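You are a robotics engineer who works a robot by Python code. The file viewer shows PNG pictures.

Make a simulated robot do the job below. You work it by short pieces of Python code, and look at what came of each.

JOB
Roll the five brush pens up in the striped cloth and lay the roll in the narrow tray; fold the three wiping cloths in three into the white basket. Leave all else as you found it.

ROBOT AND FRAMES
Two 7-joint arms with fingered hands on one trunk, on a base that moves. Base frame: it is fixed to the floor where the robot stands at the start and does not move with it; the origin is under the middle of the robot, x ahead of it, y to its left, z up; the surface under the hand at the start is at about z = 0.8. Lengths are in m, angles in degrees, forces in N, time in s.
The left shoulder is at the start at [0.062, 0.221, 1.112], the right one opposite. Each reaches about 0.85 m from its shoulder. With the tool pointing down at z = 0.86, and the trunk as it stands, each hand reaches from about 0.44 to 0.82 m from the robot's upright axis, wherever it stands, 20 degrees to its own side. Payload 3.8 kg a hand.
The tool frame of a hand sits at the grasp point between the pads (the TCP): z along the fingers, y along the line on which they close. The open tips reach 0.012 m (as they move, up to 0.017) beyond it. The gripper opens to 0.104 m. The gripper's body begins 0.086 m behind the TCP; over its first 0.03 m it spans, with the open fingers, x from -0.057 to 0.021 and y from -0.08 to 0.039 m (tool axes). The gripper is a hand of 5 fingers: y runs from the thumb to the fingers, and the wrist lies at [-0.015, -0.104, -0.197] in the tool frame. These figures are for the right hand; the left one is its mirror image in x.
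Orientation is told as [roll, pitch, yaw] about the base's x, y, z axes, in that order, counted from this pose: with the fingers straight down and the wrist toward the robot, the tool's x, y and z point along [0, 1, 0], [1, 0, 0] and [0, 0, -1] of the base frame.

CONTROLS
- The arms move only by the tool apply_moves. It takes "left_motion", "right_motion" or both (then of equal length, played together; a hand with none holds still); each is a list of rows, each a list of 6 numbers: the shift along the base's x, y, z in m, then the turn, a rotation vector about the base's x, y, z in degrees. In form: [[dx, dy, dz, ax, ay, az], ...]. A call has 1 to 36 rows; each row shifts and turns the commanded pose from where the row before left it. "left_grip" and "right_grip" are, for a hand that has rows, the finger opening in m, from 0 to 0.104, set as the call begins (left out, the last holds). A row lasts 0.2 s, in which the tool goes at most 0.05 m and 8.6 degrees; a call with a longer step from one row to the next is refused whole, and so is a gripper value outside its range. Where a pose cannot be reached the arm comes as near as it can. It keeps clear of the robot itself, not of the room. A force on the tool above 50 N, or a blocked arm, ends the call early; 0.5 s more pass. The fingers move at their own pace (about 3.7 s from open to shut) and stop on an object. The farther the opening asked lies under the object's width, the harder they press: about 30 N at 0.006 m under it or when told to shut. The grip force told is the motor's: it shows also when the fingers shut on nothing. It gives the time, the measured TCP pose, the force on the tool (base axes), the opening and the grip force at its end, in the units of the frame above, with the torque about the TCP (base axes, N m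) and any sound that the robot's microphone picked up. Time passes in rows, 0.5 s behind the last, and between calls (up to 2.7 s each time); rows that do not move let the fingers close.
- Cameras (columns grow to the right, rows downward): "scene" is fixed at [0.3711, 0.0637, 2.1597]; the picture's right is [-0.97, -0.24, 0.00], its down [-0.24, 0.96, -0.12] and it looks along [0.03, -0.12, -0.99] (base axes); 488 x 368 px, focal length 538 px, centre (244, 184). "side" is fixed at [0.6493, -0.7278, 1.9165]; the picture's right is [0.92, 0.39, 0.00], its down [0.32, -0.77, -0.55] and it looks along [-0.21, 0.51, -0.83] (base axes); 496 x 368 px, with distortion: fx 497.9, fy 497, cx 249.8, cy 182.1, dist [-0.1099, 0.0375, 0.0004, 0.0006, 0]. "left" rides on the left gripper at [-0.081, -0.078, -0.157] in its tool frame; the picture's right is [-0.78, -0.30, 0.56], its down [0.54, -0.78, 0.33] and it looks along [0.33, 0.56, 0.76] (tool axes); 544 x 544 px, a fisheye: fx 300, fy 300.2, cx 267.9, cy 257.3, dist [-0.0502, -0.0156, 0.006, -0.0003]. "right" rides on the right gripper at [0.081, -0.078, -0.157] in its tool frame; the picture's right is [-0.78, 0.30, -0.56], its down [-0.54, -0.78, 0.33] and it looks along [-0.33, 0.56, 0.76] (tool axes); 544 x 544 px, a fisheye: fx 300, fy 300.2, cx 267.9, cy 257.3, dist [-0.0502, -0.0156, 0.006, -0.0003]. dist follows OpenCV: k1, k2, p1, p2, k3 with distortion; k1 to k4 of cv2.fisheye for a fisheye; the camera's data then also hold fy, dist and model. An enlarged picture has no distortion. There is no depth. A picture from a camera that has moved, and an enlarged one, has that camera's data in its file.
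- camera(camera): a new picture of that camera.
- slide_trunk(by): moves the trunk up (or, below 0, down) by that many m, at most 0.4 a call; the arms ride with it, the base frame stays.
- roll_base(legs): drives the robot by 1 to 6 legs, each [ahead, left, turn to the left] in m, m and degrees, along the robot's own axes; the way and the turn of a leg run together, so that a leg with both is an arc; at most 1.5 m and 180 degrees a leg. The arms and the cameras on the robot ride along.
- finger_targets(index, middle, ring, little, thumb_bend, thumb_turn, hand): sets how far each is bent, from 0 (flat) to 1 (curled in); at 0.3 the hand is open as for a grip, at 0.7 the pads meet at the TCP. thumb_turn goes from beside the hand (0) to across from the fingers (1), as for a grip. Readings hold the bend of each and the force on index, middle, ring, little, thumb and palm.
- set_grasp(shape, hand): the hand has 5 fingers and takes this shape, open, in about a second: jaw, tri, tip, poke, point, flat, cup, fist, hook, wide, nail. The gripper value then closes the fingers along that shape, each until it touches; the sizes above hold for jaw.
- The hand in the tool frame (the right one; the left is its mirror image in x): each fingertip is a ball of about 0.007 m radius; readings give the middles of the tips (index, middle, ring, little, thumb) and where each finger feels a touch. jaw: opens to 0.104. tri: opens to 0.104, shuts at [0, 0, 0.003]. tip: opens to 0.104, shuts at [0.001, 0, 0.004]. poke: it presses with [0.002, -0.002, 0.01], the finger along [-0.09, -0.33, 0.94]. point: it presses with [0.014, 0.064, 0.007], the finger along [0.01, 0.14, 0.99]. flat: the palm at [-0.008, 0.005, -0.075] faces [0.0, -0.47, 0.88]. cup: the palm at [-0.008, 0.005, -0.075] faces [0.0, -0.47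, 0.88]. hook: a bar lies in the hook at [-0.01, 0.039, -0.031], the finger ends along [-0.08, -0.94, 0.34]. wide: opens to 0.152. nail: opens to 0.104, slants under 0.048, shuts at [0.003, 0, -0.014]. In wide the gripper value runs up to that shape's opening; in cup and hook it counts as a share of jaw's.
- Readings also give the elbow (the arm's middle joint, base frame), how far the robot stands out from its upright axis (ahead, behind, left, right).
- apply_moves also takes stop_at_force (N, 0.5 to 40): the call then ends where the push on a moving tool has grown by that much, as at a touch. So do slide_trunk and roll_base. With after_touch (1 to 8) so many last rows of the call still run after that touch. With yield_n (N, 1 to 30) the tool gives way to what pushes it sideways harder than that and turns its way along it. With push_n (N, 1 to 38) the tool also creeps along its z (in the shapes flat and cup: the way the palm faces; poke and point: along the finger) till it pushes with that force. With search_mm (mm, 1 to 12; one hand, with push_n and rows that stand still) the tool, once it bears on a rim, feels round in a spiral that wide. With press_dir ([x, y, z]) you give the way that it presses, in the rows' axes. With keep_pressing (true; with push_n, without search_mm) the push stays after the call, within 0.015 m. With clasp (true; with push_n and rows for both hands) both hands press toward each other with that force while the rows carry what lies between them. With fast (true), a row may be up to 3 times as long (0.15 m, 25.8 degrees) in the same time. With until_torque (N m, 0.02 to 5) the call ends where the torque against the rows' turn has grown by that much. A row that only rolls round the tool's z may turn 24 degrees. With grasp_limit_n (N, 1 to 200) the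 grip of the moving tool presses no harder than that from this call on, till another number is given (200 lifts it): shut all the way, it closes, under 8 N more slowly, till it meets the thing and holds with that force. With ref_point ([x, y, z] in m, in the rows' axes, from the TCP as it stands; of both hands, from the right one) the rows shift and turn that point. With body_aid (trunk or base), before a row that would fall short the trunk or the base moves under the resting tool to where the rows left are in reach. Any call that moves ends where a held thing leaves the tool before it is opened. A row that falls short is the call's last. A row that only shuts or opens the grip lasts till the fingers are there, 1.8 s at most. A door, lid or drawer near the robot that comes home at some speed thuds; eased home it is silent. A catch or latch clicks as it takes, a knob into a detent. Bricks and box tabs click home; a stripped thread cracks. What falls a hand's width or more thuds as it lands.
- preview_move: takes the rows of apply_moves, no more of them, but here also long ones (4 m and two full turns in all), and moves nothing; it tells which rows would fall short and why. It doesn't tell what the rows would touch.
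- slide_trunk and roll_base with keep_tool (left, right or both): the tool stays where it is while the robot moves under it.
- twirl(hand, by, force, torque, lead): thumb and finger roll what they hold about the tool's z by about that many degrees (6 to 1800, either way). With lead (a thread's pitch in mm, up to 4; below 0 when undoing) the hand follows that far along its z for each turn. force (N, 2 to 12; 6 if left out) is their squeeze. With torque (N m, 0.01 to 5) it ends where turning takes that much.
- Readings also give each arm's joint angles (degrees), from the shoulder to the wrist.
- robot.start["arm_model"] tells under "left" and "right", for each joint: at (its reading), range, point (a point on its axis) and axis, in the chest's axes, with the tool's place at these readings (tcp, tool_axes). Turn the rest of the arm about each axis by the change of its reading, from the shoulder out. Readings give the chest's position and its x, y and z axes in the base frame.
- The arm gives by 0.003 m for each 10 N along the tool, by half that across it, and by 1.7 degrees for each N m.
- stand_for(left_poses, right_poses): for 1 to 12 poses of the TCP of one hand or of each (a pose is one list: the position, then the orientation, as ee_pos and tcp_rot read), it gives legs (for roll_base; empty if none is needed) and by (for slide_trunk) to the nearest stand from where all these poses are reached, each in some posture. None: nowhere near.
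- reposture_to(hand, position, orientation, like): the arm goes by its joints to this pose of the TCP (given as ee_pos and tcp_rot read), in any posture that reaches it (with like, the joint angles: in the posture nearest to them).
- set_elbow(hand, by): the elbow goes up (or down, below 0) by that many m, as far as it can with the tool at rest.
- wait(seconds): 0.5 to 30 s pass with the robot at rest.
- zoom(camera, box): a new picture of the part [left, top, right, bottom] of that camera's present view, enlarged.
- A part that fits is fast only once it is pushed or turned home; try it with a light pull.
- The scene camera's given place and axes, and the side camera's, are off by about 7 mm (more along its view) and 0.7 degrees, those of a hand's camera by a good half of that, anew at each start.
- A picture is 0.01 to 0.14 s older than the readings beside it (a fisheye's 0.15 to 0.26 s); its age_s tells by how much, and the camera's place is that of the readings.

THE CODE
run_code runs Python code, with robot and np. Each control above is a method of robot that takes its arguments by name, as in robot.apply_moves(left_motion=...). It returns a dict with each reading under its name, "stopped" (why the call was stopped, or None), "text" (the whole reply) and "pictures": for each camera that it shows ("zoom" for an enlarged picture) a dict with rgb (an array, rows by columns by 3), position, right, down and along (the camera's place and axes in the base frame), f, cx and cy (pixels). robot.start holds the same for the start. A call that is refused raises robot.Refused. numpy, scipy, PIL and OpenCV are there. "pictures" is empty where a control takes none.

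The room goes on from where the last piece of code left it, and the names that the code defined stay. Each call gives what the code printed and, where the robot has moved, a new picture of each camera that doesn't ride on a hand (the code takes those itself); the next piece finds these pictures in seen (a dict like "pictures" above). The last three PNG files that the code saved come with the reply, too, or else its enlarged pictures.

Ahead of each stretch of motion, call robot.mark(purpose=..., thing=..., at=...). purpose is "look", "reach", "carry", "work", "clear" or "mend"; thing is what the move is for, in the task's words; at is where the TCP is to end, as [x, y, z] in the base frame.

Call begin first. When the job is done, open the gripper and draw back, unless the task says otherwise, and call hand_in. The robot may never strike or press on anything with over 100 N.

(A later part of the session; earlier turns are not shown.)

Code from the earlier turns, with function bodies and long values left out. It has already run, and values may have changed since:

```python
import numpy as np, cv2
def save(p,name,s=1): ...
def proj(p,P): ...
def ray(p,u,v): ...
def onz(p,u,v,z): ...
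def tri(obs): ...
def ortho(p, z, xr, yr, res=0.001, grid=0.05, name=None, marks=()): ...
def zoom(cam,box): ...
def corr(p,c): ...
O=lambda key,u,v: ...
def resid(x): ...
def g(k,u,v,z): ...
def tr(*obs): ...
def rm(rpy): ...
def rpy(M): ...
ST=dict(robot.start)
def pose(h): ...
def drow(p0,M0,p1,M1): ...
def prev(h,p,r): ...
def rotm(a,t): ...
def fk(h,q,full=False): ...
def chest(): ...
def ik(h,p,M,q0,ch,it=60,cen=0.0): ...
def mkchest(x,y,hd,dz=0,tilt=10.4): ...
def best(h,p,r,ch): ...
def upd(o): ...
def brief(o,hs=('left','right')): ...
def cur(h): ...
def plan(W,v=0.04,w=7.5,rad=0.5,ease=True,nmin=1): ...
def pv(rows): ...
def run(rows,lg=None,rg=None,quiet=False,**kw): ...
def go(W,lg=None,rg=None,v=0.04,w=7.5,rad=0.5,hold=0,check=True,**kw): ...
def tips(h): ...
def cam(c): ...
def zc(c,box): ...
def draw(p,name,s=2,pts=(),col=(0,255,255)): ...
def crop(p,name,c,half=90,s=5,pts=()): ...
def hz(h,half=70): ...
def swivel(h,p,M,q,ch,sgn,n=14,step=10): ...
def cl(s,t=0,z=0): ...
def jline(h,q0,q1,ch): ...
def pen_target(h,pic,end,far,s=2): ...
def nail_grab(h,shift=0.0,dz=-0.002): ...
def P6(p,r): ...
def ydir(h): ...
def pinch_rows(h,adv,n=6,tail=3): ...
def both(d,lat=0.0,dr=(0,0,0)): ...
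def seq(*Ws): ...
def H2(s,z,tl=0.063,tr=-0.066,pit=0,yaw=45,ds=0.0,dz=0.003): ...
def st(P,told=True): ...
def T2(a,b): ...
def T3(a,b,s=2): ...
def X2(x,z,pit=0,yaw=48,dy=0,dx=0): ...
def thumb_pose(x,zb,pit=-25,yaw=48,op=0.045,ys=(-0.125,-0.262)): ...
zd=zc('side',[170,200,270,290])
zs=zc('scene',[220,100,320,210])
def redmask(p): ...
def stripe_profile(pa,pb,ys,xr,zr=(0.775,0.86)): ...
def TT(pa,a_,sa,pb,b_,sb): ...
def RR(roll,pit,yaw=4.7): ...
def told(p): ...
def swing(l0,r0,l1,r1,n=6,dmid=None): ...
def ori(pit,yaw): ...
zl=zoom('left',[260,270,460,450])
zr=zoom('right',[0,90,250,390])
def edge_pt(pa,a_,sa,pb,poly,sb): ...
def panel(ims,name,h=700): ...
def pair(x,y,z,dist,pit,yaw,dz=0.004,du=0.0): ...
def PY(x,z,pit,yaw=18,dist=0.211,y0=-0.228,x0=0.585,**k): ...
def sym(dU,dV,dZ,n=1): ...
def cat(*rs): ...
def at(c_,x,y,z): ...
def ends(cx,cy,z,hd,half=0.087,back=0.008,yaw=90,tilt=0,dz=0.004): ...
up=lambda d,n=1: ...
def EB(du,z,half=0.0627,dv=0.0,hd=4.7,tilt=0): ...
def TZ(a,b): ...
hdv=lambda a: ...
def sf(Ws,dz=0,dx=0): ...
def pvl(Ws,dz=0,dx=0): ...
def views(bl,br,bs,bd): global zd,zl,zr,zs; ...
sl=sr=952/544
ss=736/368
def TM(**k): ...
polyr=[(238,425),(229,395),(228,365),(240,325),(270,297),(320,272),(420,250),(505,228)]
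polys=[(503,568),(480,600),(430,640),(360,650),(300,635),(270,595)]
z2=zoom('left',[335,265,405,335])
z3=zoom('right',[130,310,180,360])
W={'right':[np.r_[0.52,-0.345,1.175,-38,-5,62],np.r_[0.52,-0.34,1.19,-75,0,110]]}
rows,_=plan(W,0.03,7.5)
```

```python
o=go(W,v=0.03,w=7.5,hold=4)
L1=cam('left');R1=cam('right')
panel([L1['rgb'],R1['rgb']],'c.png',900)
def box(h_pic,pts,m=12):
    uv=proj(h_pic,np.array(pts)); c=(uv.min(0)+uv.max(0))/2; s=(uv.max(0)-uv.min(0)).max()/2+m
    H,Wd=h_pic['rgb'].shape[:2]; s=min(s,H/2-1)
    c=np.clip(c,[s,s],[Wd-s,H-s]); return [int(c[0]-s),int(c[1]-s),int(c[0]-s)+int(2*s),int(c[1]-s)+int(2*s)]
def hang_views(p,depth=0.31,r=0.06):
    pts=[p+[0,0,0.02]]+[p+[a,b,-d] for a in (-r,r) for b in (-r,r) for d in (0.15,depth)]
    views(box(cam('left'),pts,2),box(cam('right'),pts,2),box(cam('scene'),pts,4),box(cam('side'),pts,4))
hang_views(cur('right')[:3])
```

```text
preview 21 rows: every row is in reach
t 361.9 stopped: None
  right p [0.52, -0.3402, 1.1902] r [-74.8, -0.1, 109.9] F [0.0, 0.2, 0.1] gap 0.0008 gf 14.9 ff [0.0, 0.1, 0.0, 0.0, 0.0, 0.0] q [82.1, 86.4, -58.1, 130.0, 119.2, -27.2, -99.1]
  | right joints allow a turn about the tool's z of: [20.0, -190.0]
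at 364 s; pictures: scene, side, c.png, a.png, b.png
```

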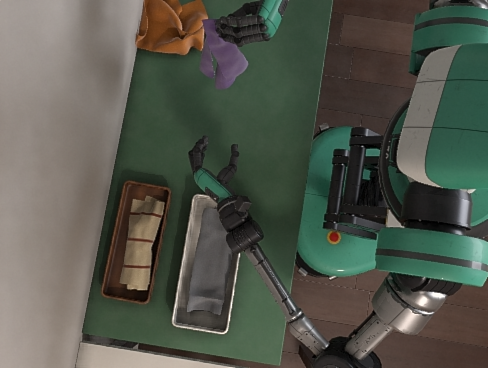

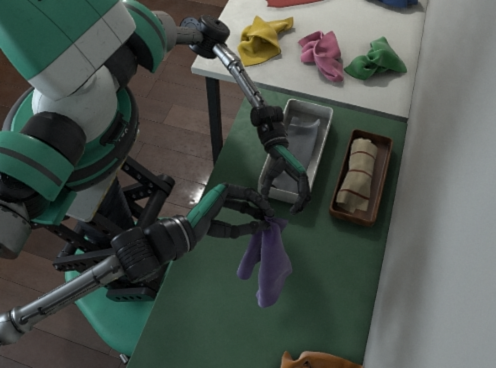

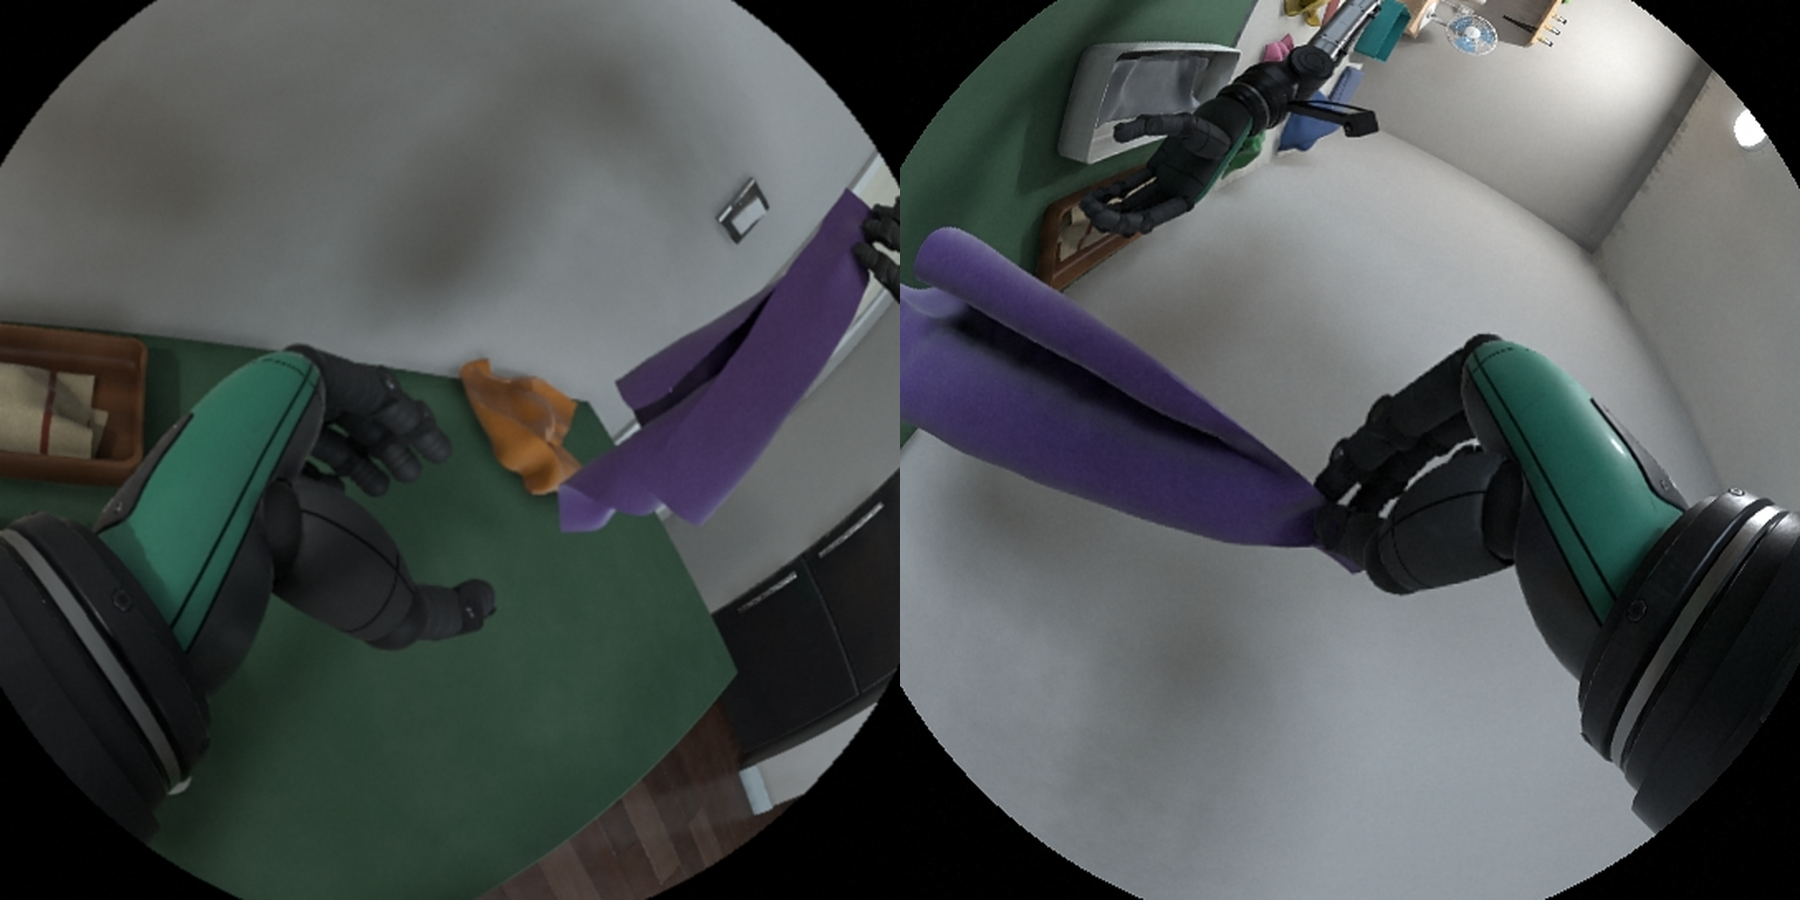

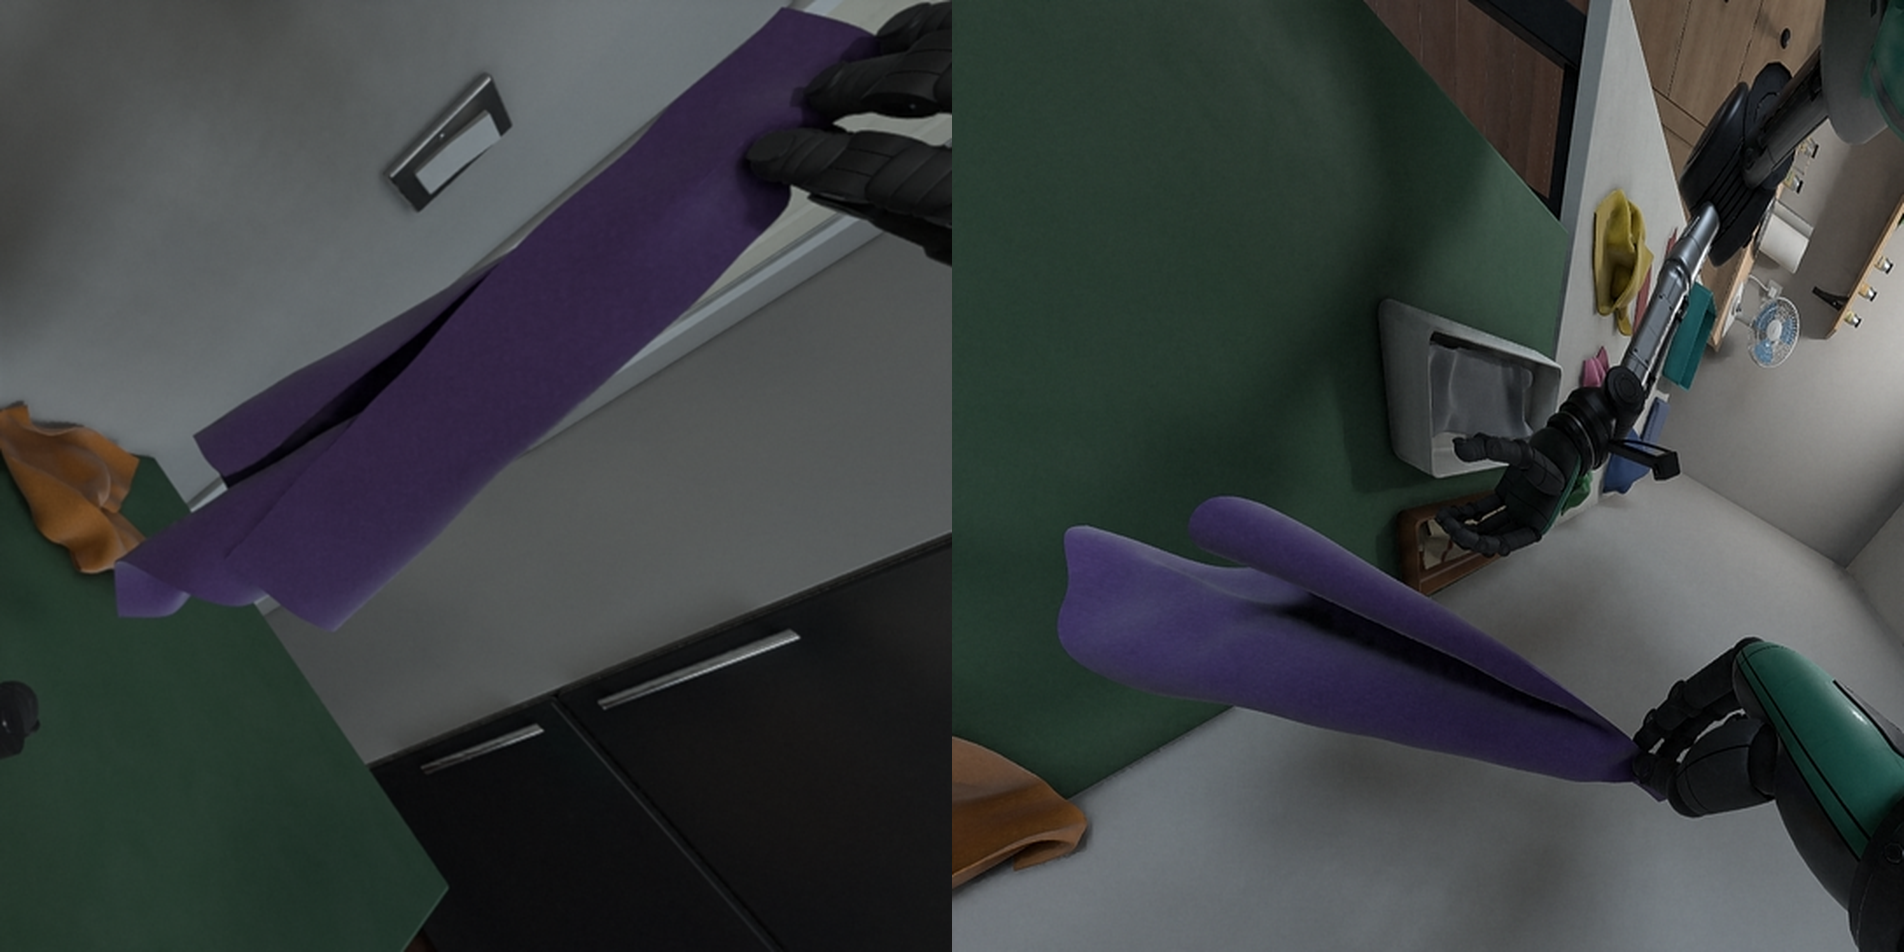

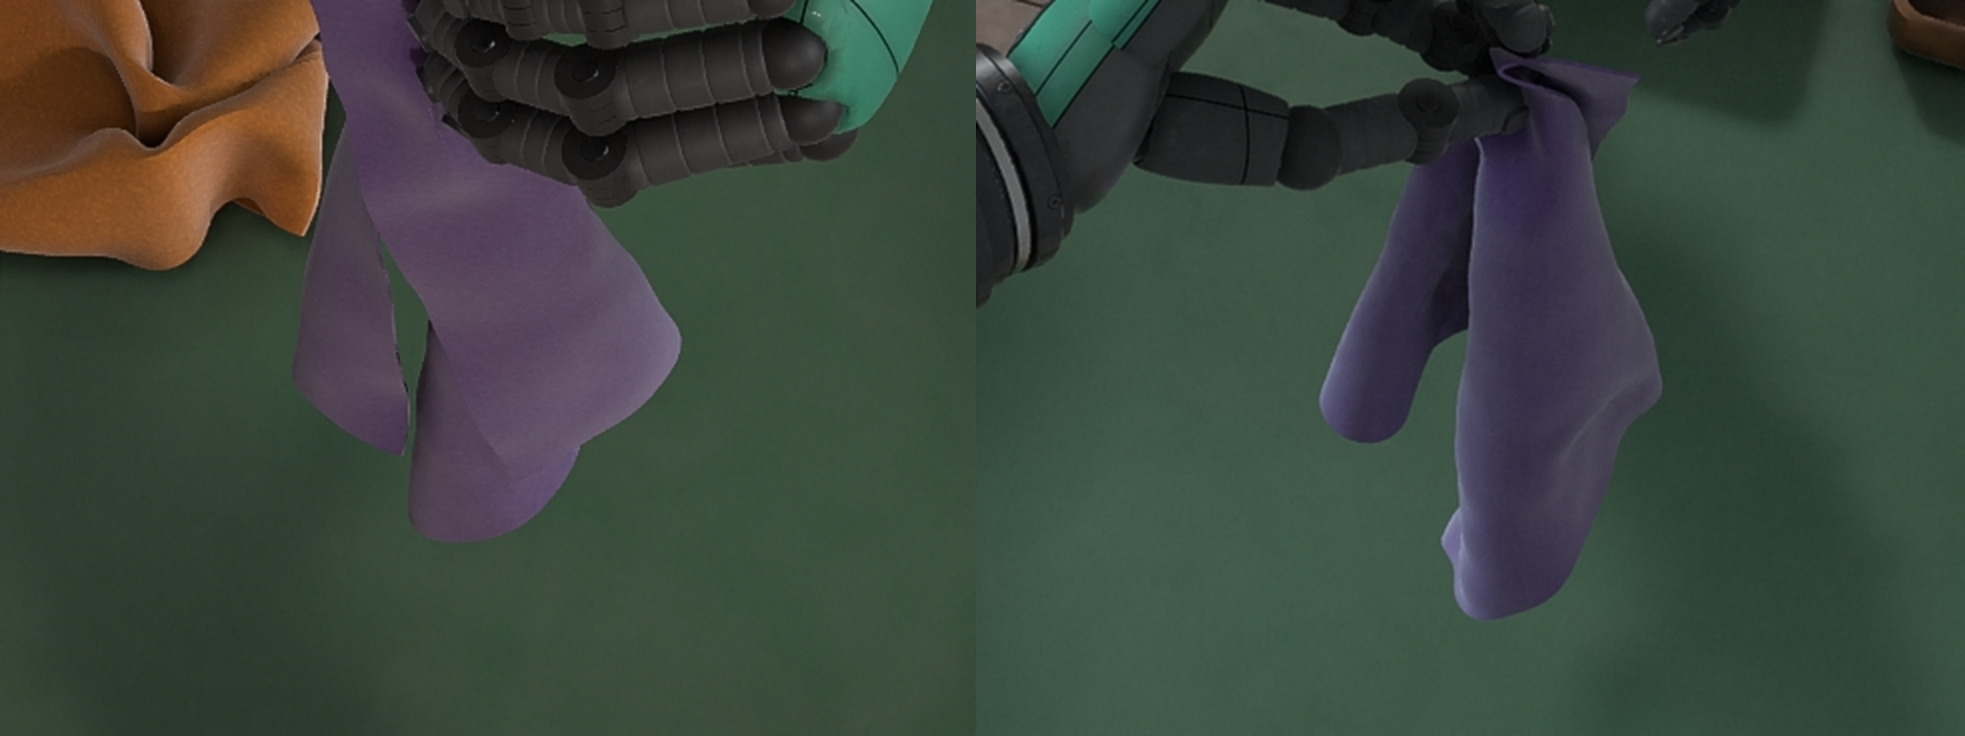

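```python
hang_views(cur('right')[:3])
print('A',TM(l=(228,555),s=(505,465)))
print('F',TM(l=(335,630),s=(680,345)))
print('D1',TM(l=(225,475),s=(403,455)),TM(l=(193,435),s=(403,455)))
print('Dfold',TM(l=(193,435),s=(293,378)),TM(s=(293,378),d=(685,390)))
print('C',TM(l=(118,615),r=(125,527)),TM(l=(118,615),d=(466,540)))
for p_ in [(780,10),(690,85),(620,160),(520,245),(430,340),(350,425),(290,485)]:
    a2=edge_pt(zl,p_,sl,zs,[(313,0),(345,120),(378,230),(420,295),(445,360),(505,465)],ss); print('AB',p_,a2[0].round(4),round(a2[1],4))
for p_ in [(450,310),(390,365),(300,430),(250,465)]:
    a2=edge_pt(zl,p_,sl,zs,[(378,230),(392,320),(405,400),(403,455)],ss); print('BD',p_,a2[0].round(4),round(a2[1],4))
for p_ in [(245,603),(190,595),(150,575),(118,565)]:
    a2=edge_pt(zl,p_,sl,zs,[(580,445),(560,490),(520,528),(460,542),(420,535),(408,505)],ss); print('body',p_,a2[0].round(4),round(a2[1],4))
z2=zoom('left',[360,200,470,310]); z3=zc('scene',[195,40,255,100])
panel([z2['rgb'],z3['rgb']],'c.png',850)
```

```text
A (array([ 0.5074, -0.3102,  0.9765]), array([0.0008, 0.0008]))
F (array([ 0.4668, -0.3555,  0.9808]), array([0.0007, 0.0007]))
D1 (array([ 0.5332, -0.2986,  1.0003]), array([0.0008, 0.0008])) (array([ 0.5422, -0.2917,  1.0037]), array([0.0103, 0.0103]))
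Dfold (array([ 0.57  , -0.316 ,  0.9922]), array([0.0013, 0.0013])) (array([ 0.5717, -0.3169,  0.9876]), array([0.0003, 0.0003]))
C (array([ 0.5297, -0.3429,  0.8864]), array([0.003, 0.003])) (array([ 0.5202, -0.3503,  0.882 ]), array([0.0091, 0.0091]))
AB (780, 10) [ 0.5533 -0.3349  1.207 ] 0.0008
AB (690, 85) [ 0.5571 -0.3434  1.1871] 0.0008
AB (620, 160) [ 0.5402 -0.3171  1.1562] 0.0
AB (520, 245) [ 0.5406 -0.3208  1.1253] 0.0
AB (430, 340) [ 0.5317 -0.3176  1.087 ] 0.0
AB (350, 425) [ 0.5209 -0.3099  1.0487] 0.0001
AB (290, 485) [ 0.5156 -0.3103  1.0165] 0.0
BD (450, 310) [ 0.5406 -0.3249  1.0983] 0.0009
BD (390, 365) [ 0.544  -0.3354  1.071 ] 0.002
BD (300, 430) [ 0.5527 -0.3523  1.0242] 0.0008
BD (250, 465) [ 0.5551 -0.3553  0.994 ] 0.0
body (245, 603) [ 0.4894 -0.325   0.9646] 0.0004
body (190, 595) [ 0.4993 -0.3042  0.9532] 0.0001
body (150, 575) [ 0.5152 -0.2962  0.9444] 0.0001
body (118, 565) [ 0.5304 -0.298   0.9297] 0.0
at 364 s; pictures: a.png, b.png, c.png
```

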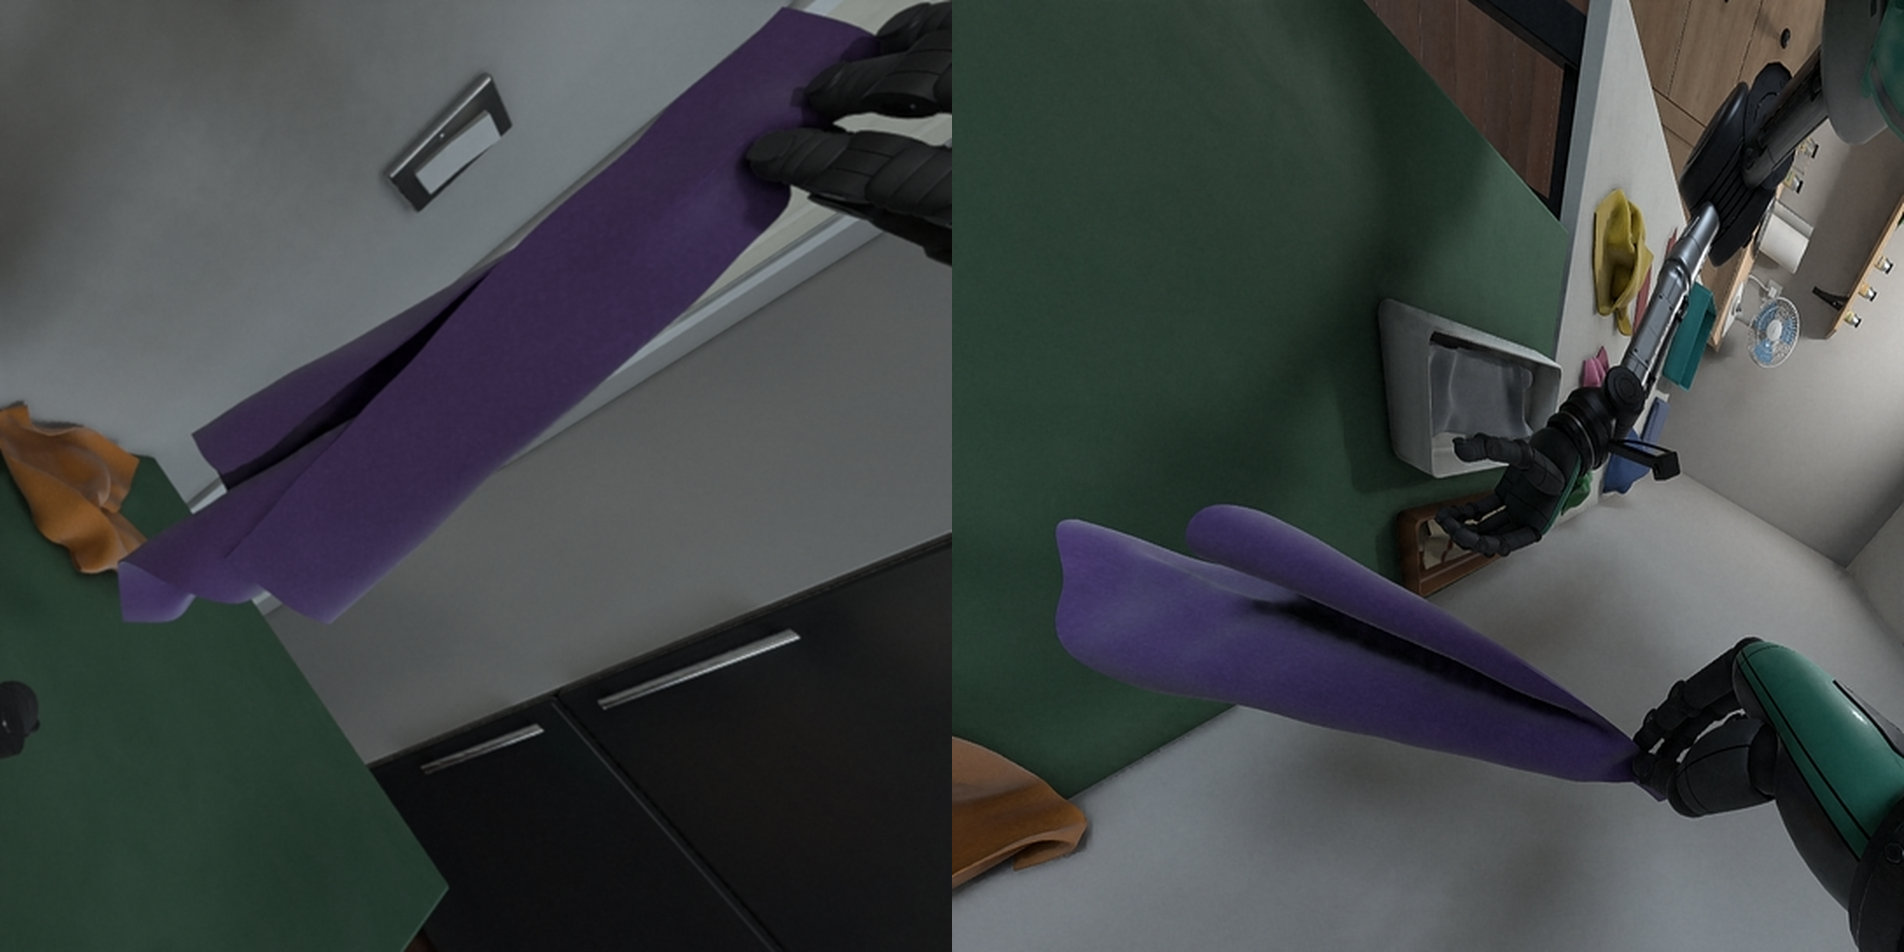

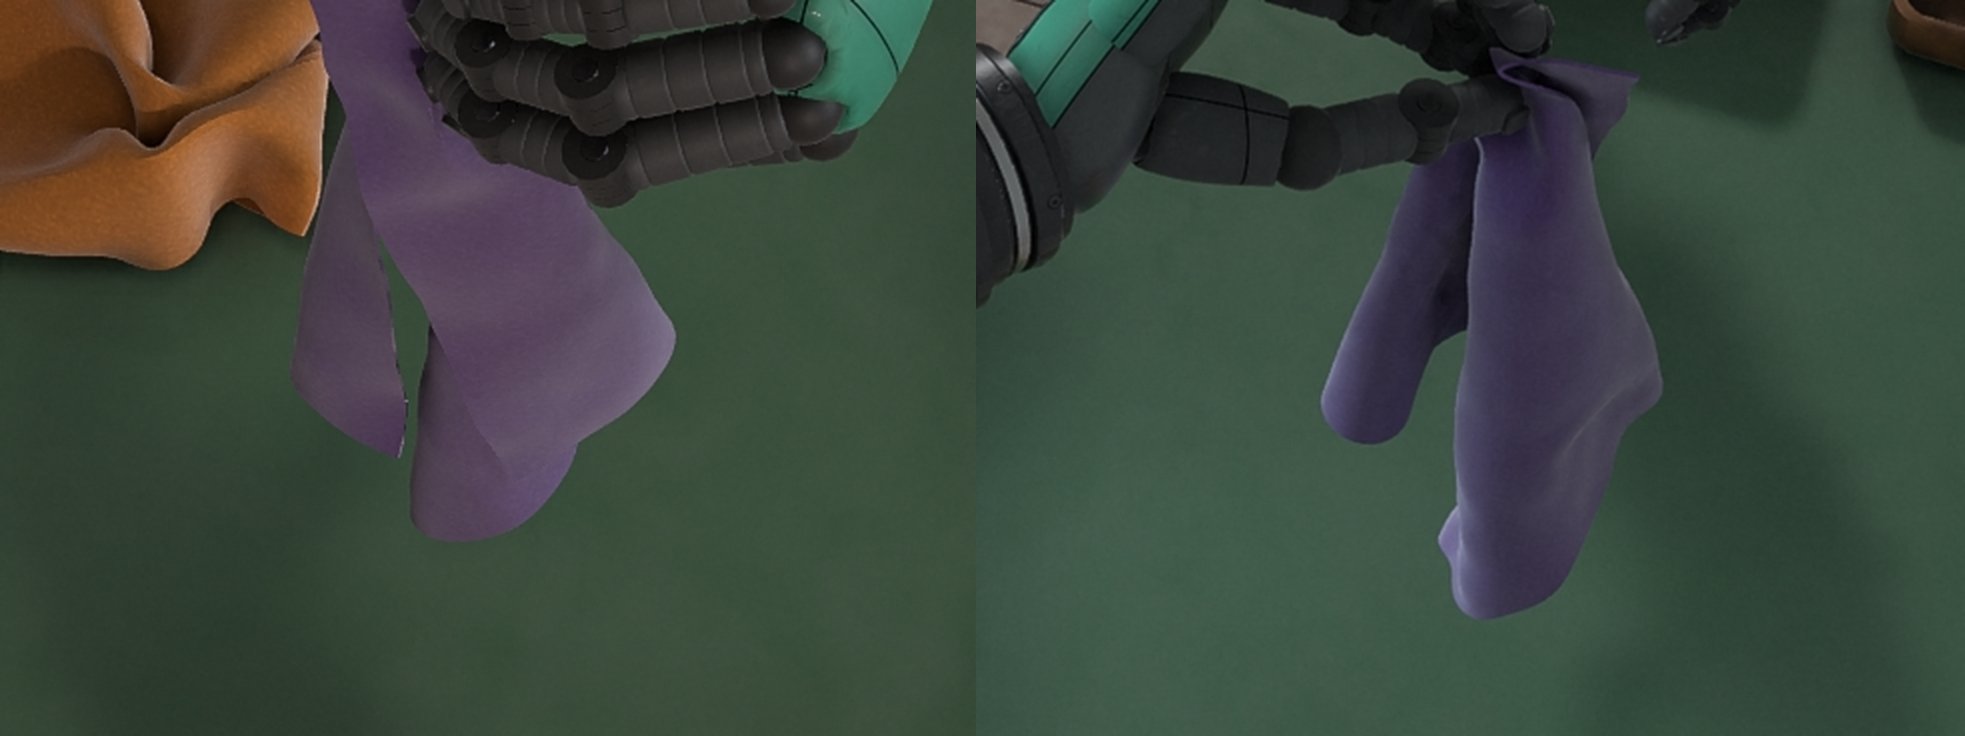

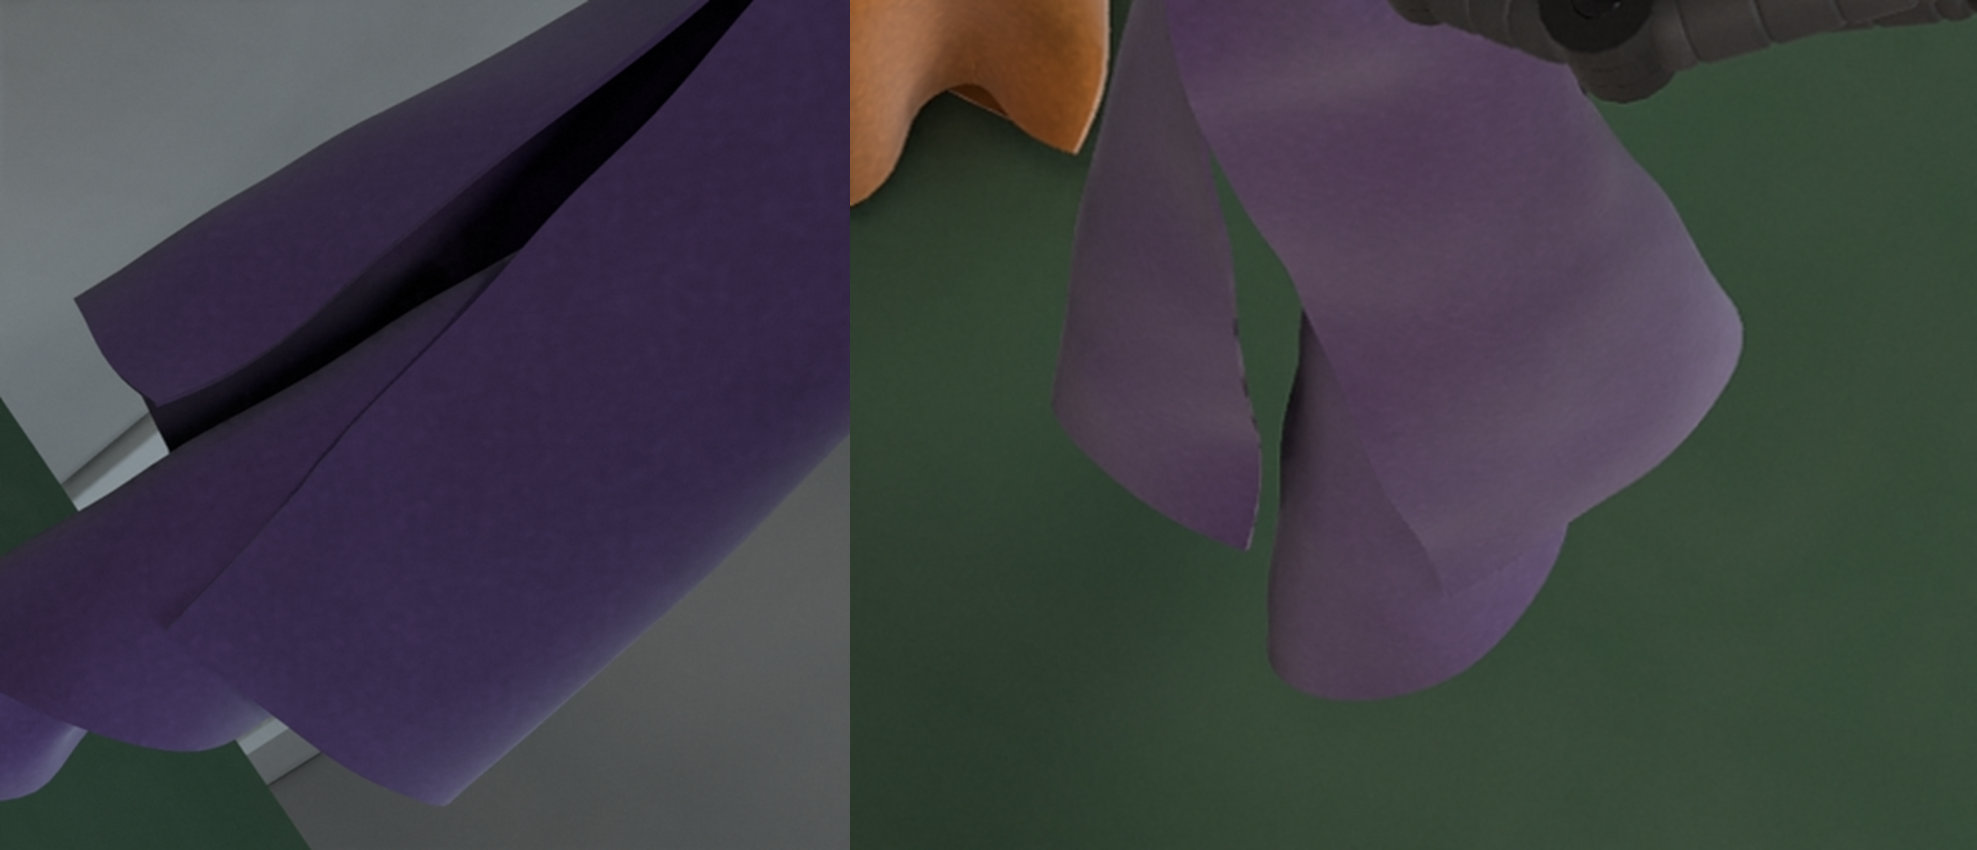

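```python
ol=[-82,0,38]; Rl=rm(ol)
def axes(r):
    R0=np.array([[0,1,0],[1,0,0],[0,0,-1]],float).T
    return (rm(r)@R0).T
print(axes(ol).round(2))
xl,yl,zl_=axes(ol)
Pg=np.array([0.5495,-0.309,1.018])+0.004*yl
pre=Pg-0.055*zl_
print(pvl([{'left':np.r_[pre,ol]},{'left':np.r_[Pg,ol]}]))
```

```text
[[ 0.79  0.62 -0.  ]
 [-0.09  0.11 -0.99]
 [-0.61  0.78  0.14]]
every row is in reach
left fingertips at the last pose, as now bent (base frame): [[0.578, -0.292, 1.019], [0.577, -0.291, 1.003], [0.574, -0.285, 0.987], [0.566, -0.273, 0.974], [0.524, -0.332, 1.014]]
at 364 s; pictures: scene, side
```

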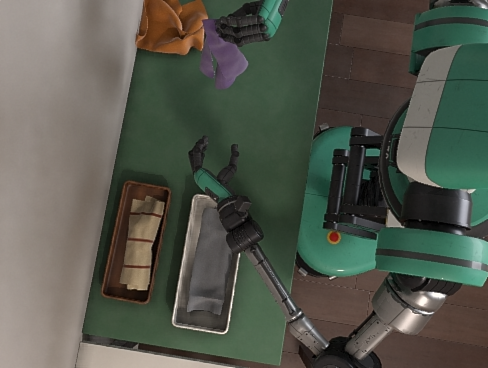

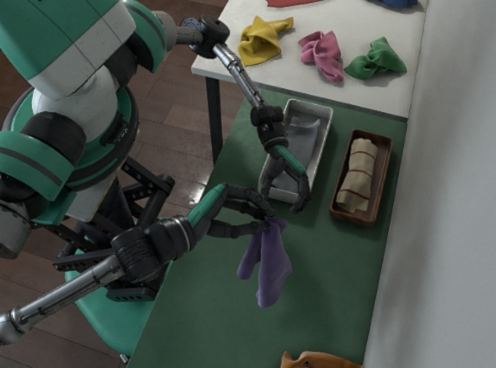

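```python
xl,yl,zl_=rm(ol).T; print(xl.round(2),yl.round(2),zl_.round(2))
Pg=np.array([0.5495,-0.309,1.018])+0.004*yl
pre=Pg-0.058*zl_
txt=pvl([{'left':np.r_[pre,ol]},{'left':np.r_[Pg,ol]}]); print(txt)
if txt.startswith('every') and abs(zl_[1]+0.78)<0.05:
    robot.mark(purpose='reach',thing='purple wiping cloth',at=list(Pg))
    o=go({'left':[np.r_[pre-0.025*zl_,-78,0,30],np.r_[pre,ol]]},lg=0.03,v=0.03,hold=1)
    zl=hz('left',80); zs=told(zc('scene',[195,35,265,105]))
    draw(zl,'a.png',2,pts=tips('left')); draw(zs,'b.png',2,pts=tips('left'))
```

```text
[-0.09  0.11 -0.99] [ 0.79  0.62 -0.  ] [ 0.61 -0.78 -0.14]
every row is in reach
left fingertips at the last pose, as now bent (base frame): [[0.582, -0.29, 1.023], [0.58, -0.289, 1.007], [0.577, -0.283, 0.991], [0.569, -0.271, 0.978], [0.528, -0.33, 1.017]]
preview 8 rows: every row is in reach
t 365.8 stopped: None
  left p [0.5171, -0.2616, 1.0266] r [-82.1, 0.0, 37.9] F [0.1, -0.1, -1.1] gap 0.03 gf 0.0 ff [0.1, 0.1, 0.0, 0.0, 0.0, 0.0] q [10.8, 4.3, -40.0, 124.2, -27.1, -46.6, 113.1]
  | left joints allow a turn about the tool's z of: [320.0, -40.0]
at 366 s; pictures: scene, side, a.png, b.png
```

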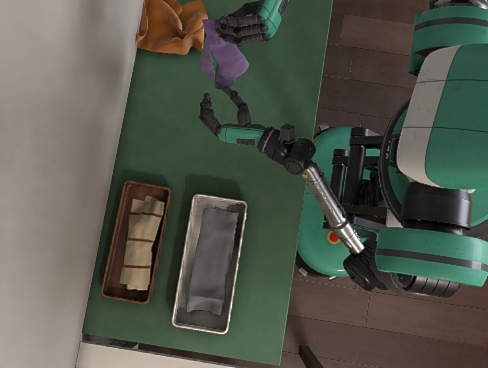

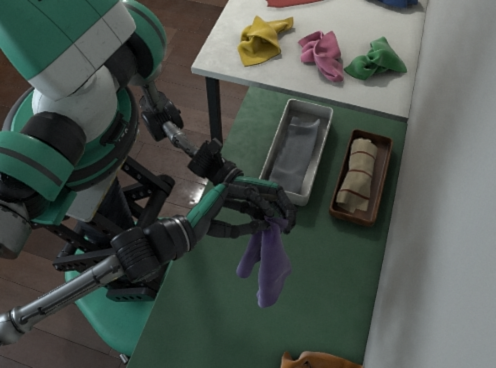

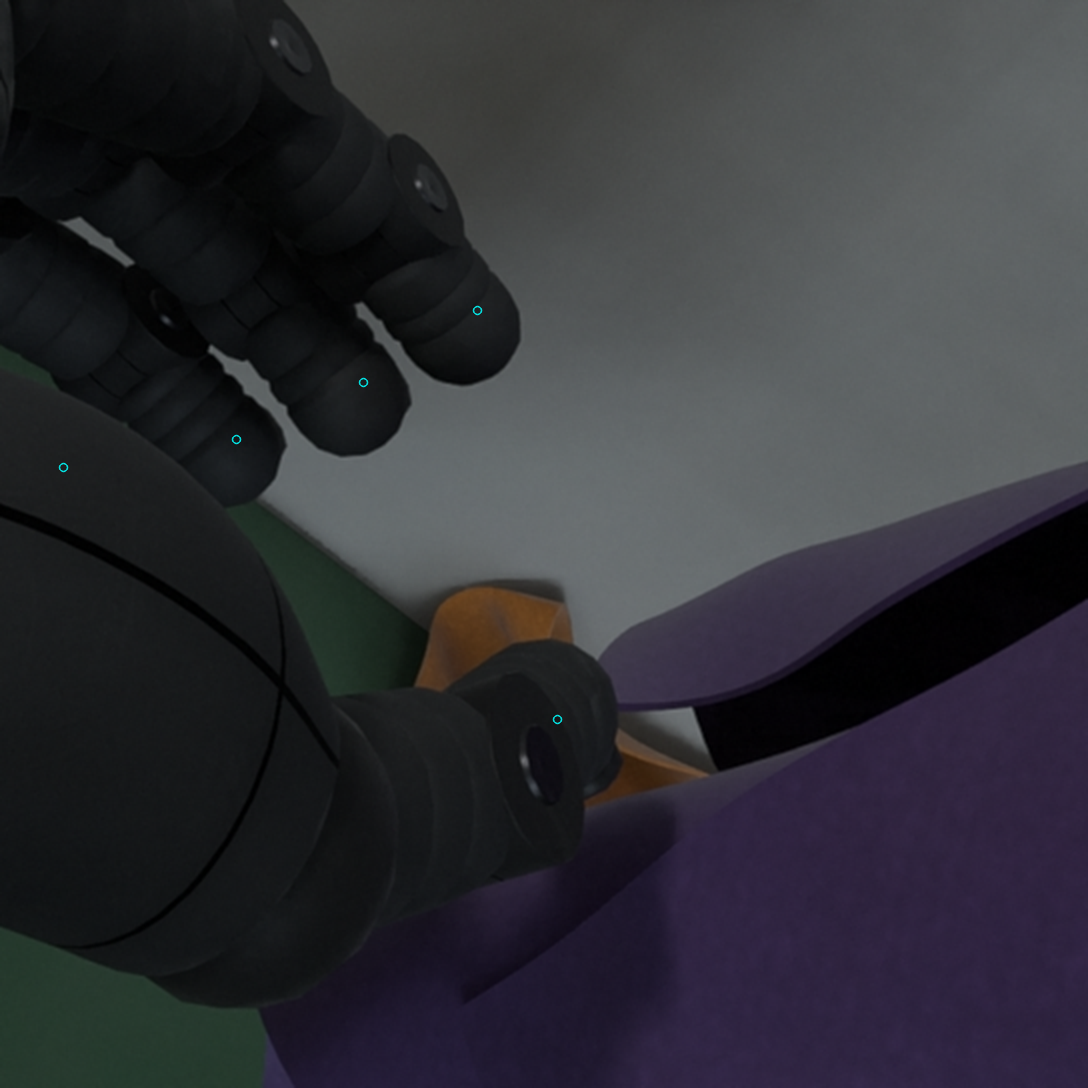

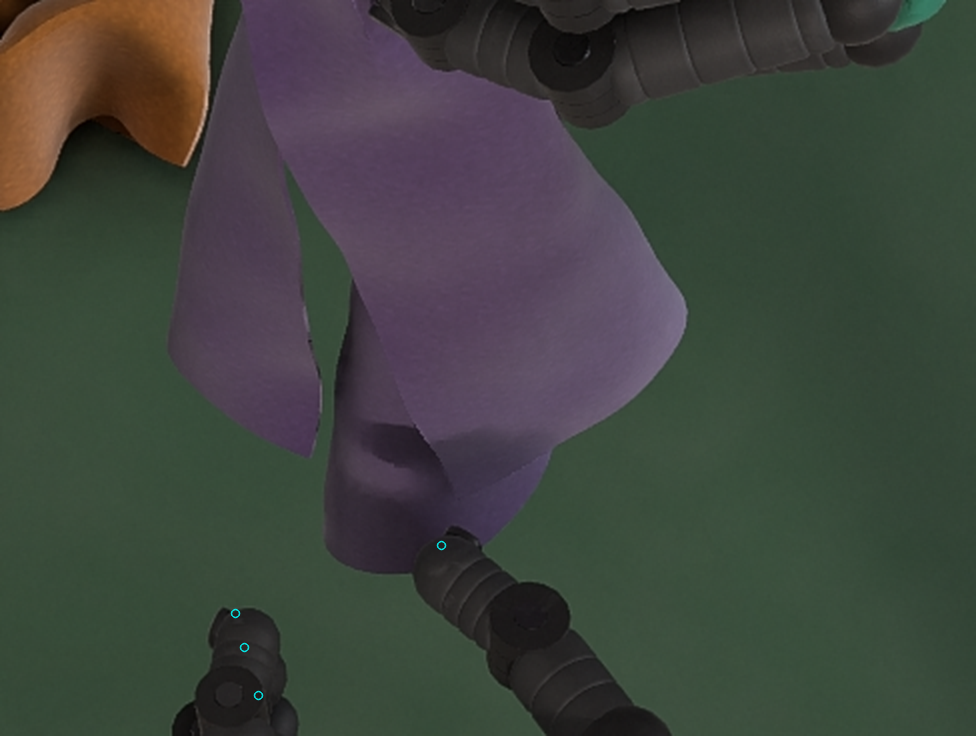

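```python
print(ST['left_elbow'])
T=tips('left'); print(T)
bd=[(310,457),(320,420),(321,380),(305,320),(298,230),(287,165)]
for p_ in [(620,708),(700,703),(780,670),(900,600),(1080,500)]:
    a2=edge_pt(zl,p_,2,zs,bd,2); print('BD',p_,a2[0].round(4),round(a2[1],4),a2[2].round(), 'tool',(rm(cur('left')[3:]).T@(a2[0]-cur('left')[:3])).round(4))
ab=[(457,497),(420,425),(385,350),(352,275),(310,205),(287,165)]
for p_ in [(465,1003),(675,848),(780,765),(900,700),(1080,595)]:
    a2=edge_pt(zl,p_,2,zs,ab,2); print('AB',p_,a2[0].round(4),round(a2[1],4),a2[2].round(), 'tool',(rm(cur('left')[3:]).T@(a2[0]-cur('left')[:3])).round(4))
X,e=TT(zl,(548,705),2,zs,(443,565),2); print('thumb seen',X,e,(rm(cur('left')[3:]).T@(X-cur('left')[:3])).round(4))
X,e=TT(zl,(462,325),2,zs,(247,638),2); print('index seen',X,e,(rm(cur('left')[3:]).T@(X-cur('left')[:3])).round(4))
```

```text
[0.0879, 0.008, 0.878]
[[ 0.5375 -0.2518  1.0324]
 [ 0.5363 -0.2499  1.0158]
 [ 0.533  -0.2447  1.0002]
 [ 0.5255 -0.2322  0.9868]
 [ 0.5005 -0.2781  1.0259]]
BD (620, 708) [ 0.5344 -0.3026  1.0075] 0.0 [318. 426.] tool [ 0.0131 -0.0115  0.0452]
BD (700, 703) [ 0.5347 -0.3078  1.0157] 0.0 [321. 390.] tool [ 0.0043 -0.0145  0.0483]
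BD (780, 670) [ 0.5356 -0.3101  1.0263] 0.0001 [316. 361.] tool [-0.0065 -0.0152  0.0492]
BD (900, 600) [ 0.5368 -0.3111  1.0435] 0.0 [307. 326.] tool [-0.0238 -0.0148  0.0483]
BD (1080, 500) [ 0.5362 -0.3113  1.0679] 0.0 [302. 283.] tool [-0.048  -0.0154  0.0448]
AB (465, 1003) [ 0.5113 -0.3109  0.9772] 0.0 [439. 462.] tool [ 0.0441 -0.0349  0.0418]
AB (675, 848) [ 0.5149 -0.3089  1.0124] 0.0 [414. 412.] tool [ 0.0092 -0.0308  0.0376]
AB (780, 765) [ 0.5153 -0.3065  1.0298] 0.0 [406. 394.] tool [-0.0079 -0.029   0.0336]
AB (900, 700) [ 0.5199 -0.3101  1.0433] 0.0001 [385. 350.] tool [-0.022  -0.0276  0.0374]
AB (1080, 595) [ 0.5253 -0.3137  1.0645] 0.0 [359. 291.] tool [-0.0438 -0.0256  0.0405]
thumb seen [ 0.4987 -0.2742  1.0279] 0.0008 [-0.0011 -0.0223 -0.0015]
index seen [ 0.5336 -0.2492  1.0317] 0.0016 [-0.0051  0.0207 -0.0004]
at 366 s; pictures: none, as the robot has not moved
```

```python
l0=cur('left'); xl,yl,zl_=rm(l0[3:]).T
tp=lambda dy,dz,dx=0:np.r_[l0[:3]+yl*dy+zl_*dz+xl*dx,ol]
o=go({'left':[tp(0.006,0.028),tp(-0.0005,0.043),tp(0.0,0.062)]},v=0.014,hold=1)
zl=hz('left',80); zs=told(zc('scene',[195,35,265,105]))
panel([zl['rgb'],zs['rgb']],'a.png',850)
```

```text
preview 7 rows: every row is in reach
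t 367.6 stopped: None
  left p [0.5547, -0.31, 1.0181] r [-82.1, -0.1, 37.8] F [0.0, -0.1, -1.2] gap 0.03 gf 0.0 ff [0.1, 0.1, 0.0, 0.0, 0.0, 0.1] q [29.2, 7.6, -52.2, 111.0, -31.3, -52.1, 133.3]
  | left joints allow a turn about the tool's z of: [360.0, -60.0]
at 368 s; pictures: scene, side, a.png
```

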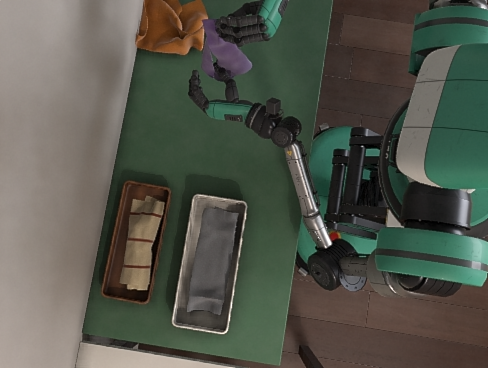

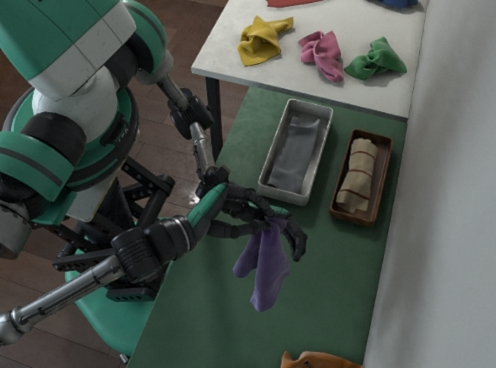

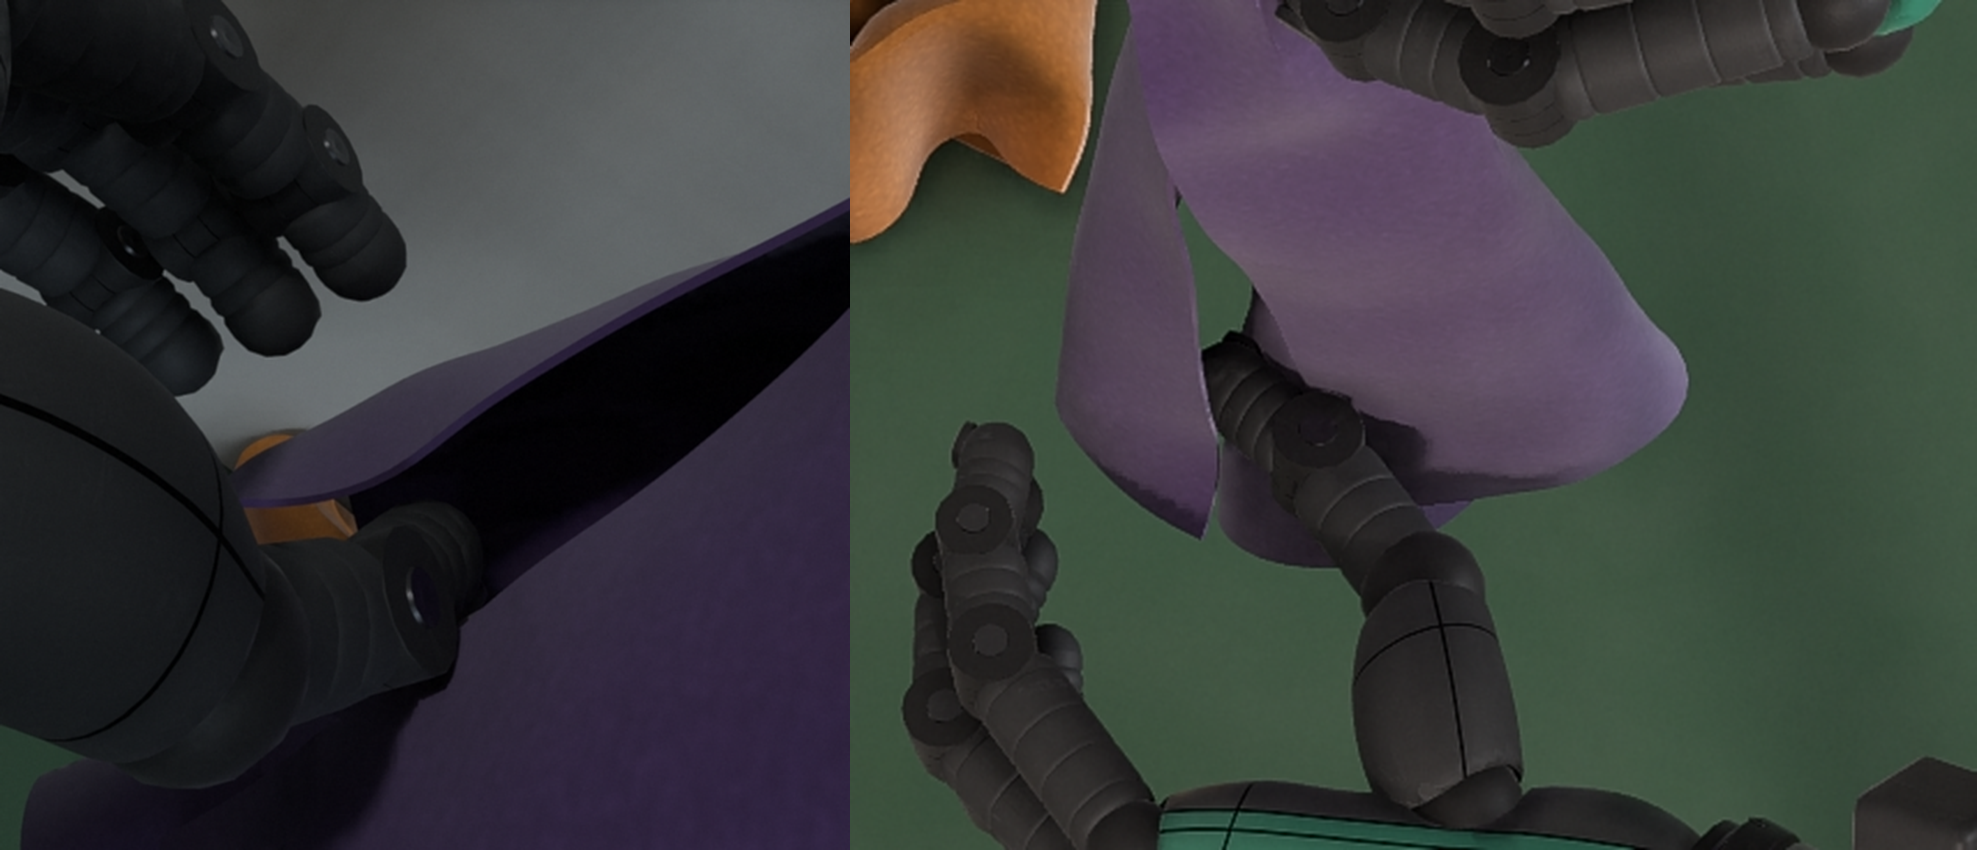

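```python
def tl(h,X): return (rm(cur(h)[3:]).T@(X-cur(h)[:3])).round(4)
bd=[(352,540),(366,480),(368,440),(350,350),(342,260),(328,200)]
for p_ in [(250,503),(330,495),(420,455),(560,360),(720,265)]:
    a2=edge_pt(zl,p_,850/544,zs,bd,850/368); print('BD',p_,a2[0].round(4),round(a2[1],4),a2[2].round(), 'tool',tl('left',a2[0]))
X,e=TT(zl,(425,560),850/544,zs,(385,370),850/368); print('thumb seen',X,e,tl('left',X))
X,e=TT(zl,(360,255),850/544,zs,(145,458),850/368); print('index seen',X,e,tl('left',X))
print(onz(zs,207/(850/368),405/(850/368),0.99), tl('left',onz(zs,207/(850/368),405/(850/368),0.99)))
```

```text
BD (250, 503) [ 0.5352 -0.304   1.0075] 0.0 [365. 484.] tool [ 0.0128 -0.0117 -0.0151]
BD (330, 495) [ 0.5355 -0.3093  1.0164] 0.0 [368. 440.] tool [ 0.0033 -0.0148 -0.012 ]
BD (420, 455) [ 0.5369 -0.3123  1.0286] 0.0001 [360. 400.] tool [-0.0092 -0.0154 -0.0104]
BD (560, 360) [ 0.5371 -0.3122  1.0509] 0.0001 [351. 356.] tool [-0.0313 -0.0152 -0.0135]
BD (720, 265) [ 0.5371 -0.3136  1.0725] 0.0 [346. 303.] tool [-0.0528 -0.016  -0.0153]
thumb seen [ 0.5351 -0.3228  1.0188] 0.0008 [-0.0005 -0.0233 -0.0019]
index seen [ 0.5727 -0.2972  1.0219] 0.0026 [-0.0038  0.022   0.0004]
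[ 0.5701 -0.3174  0.99  ] [0.0257 0.0076 0.019 ]
at 368 s; pictures: none, as the robot has not moved
```

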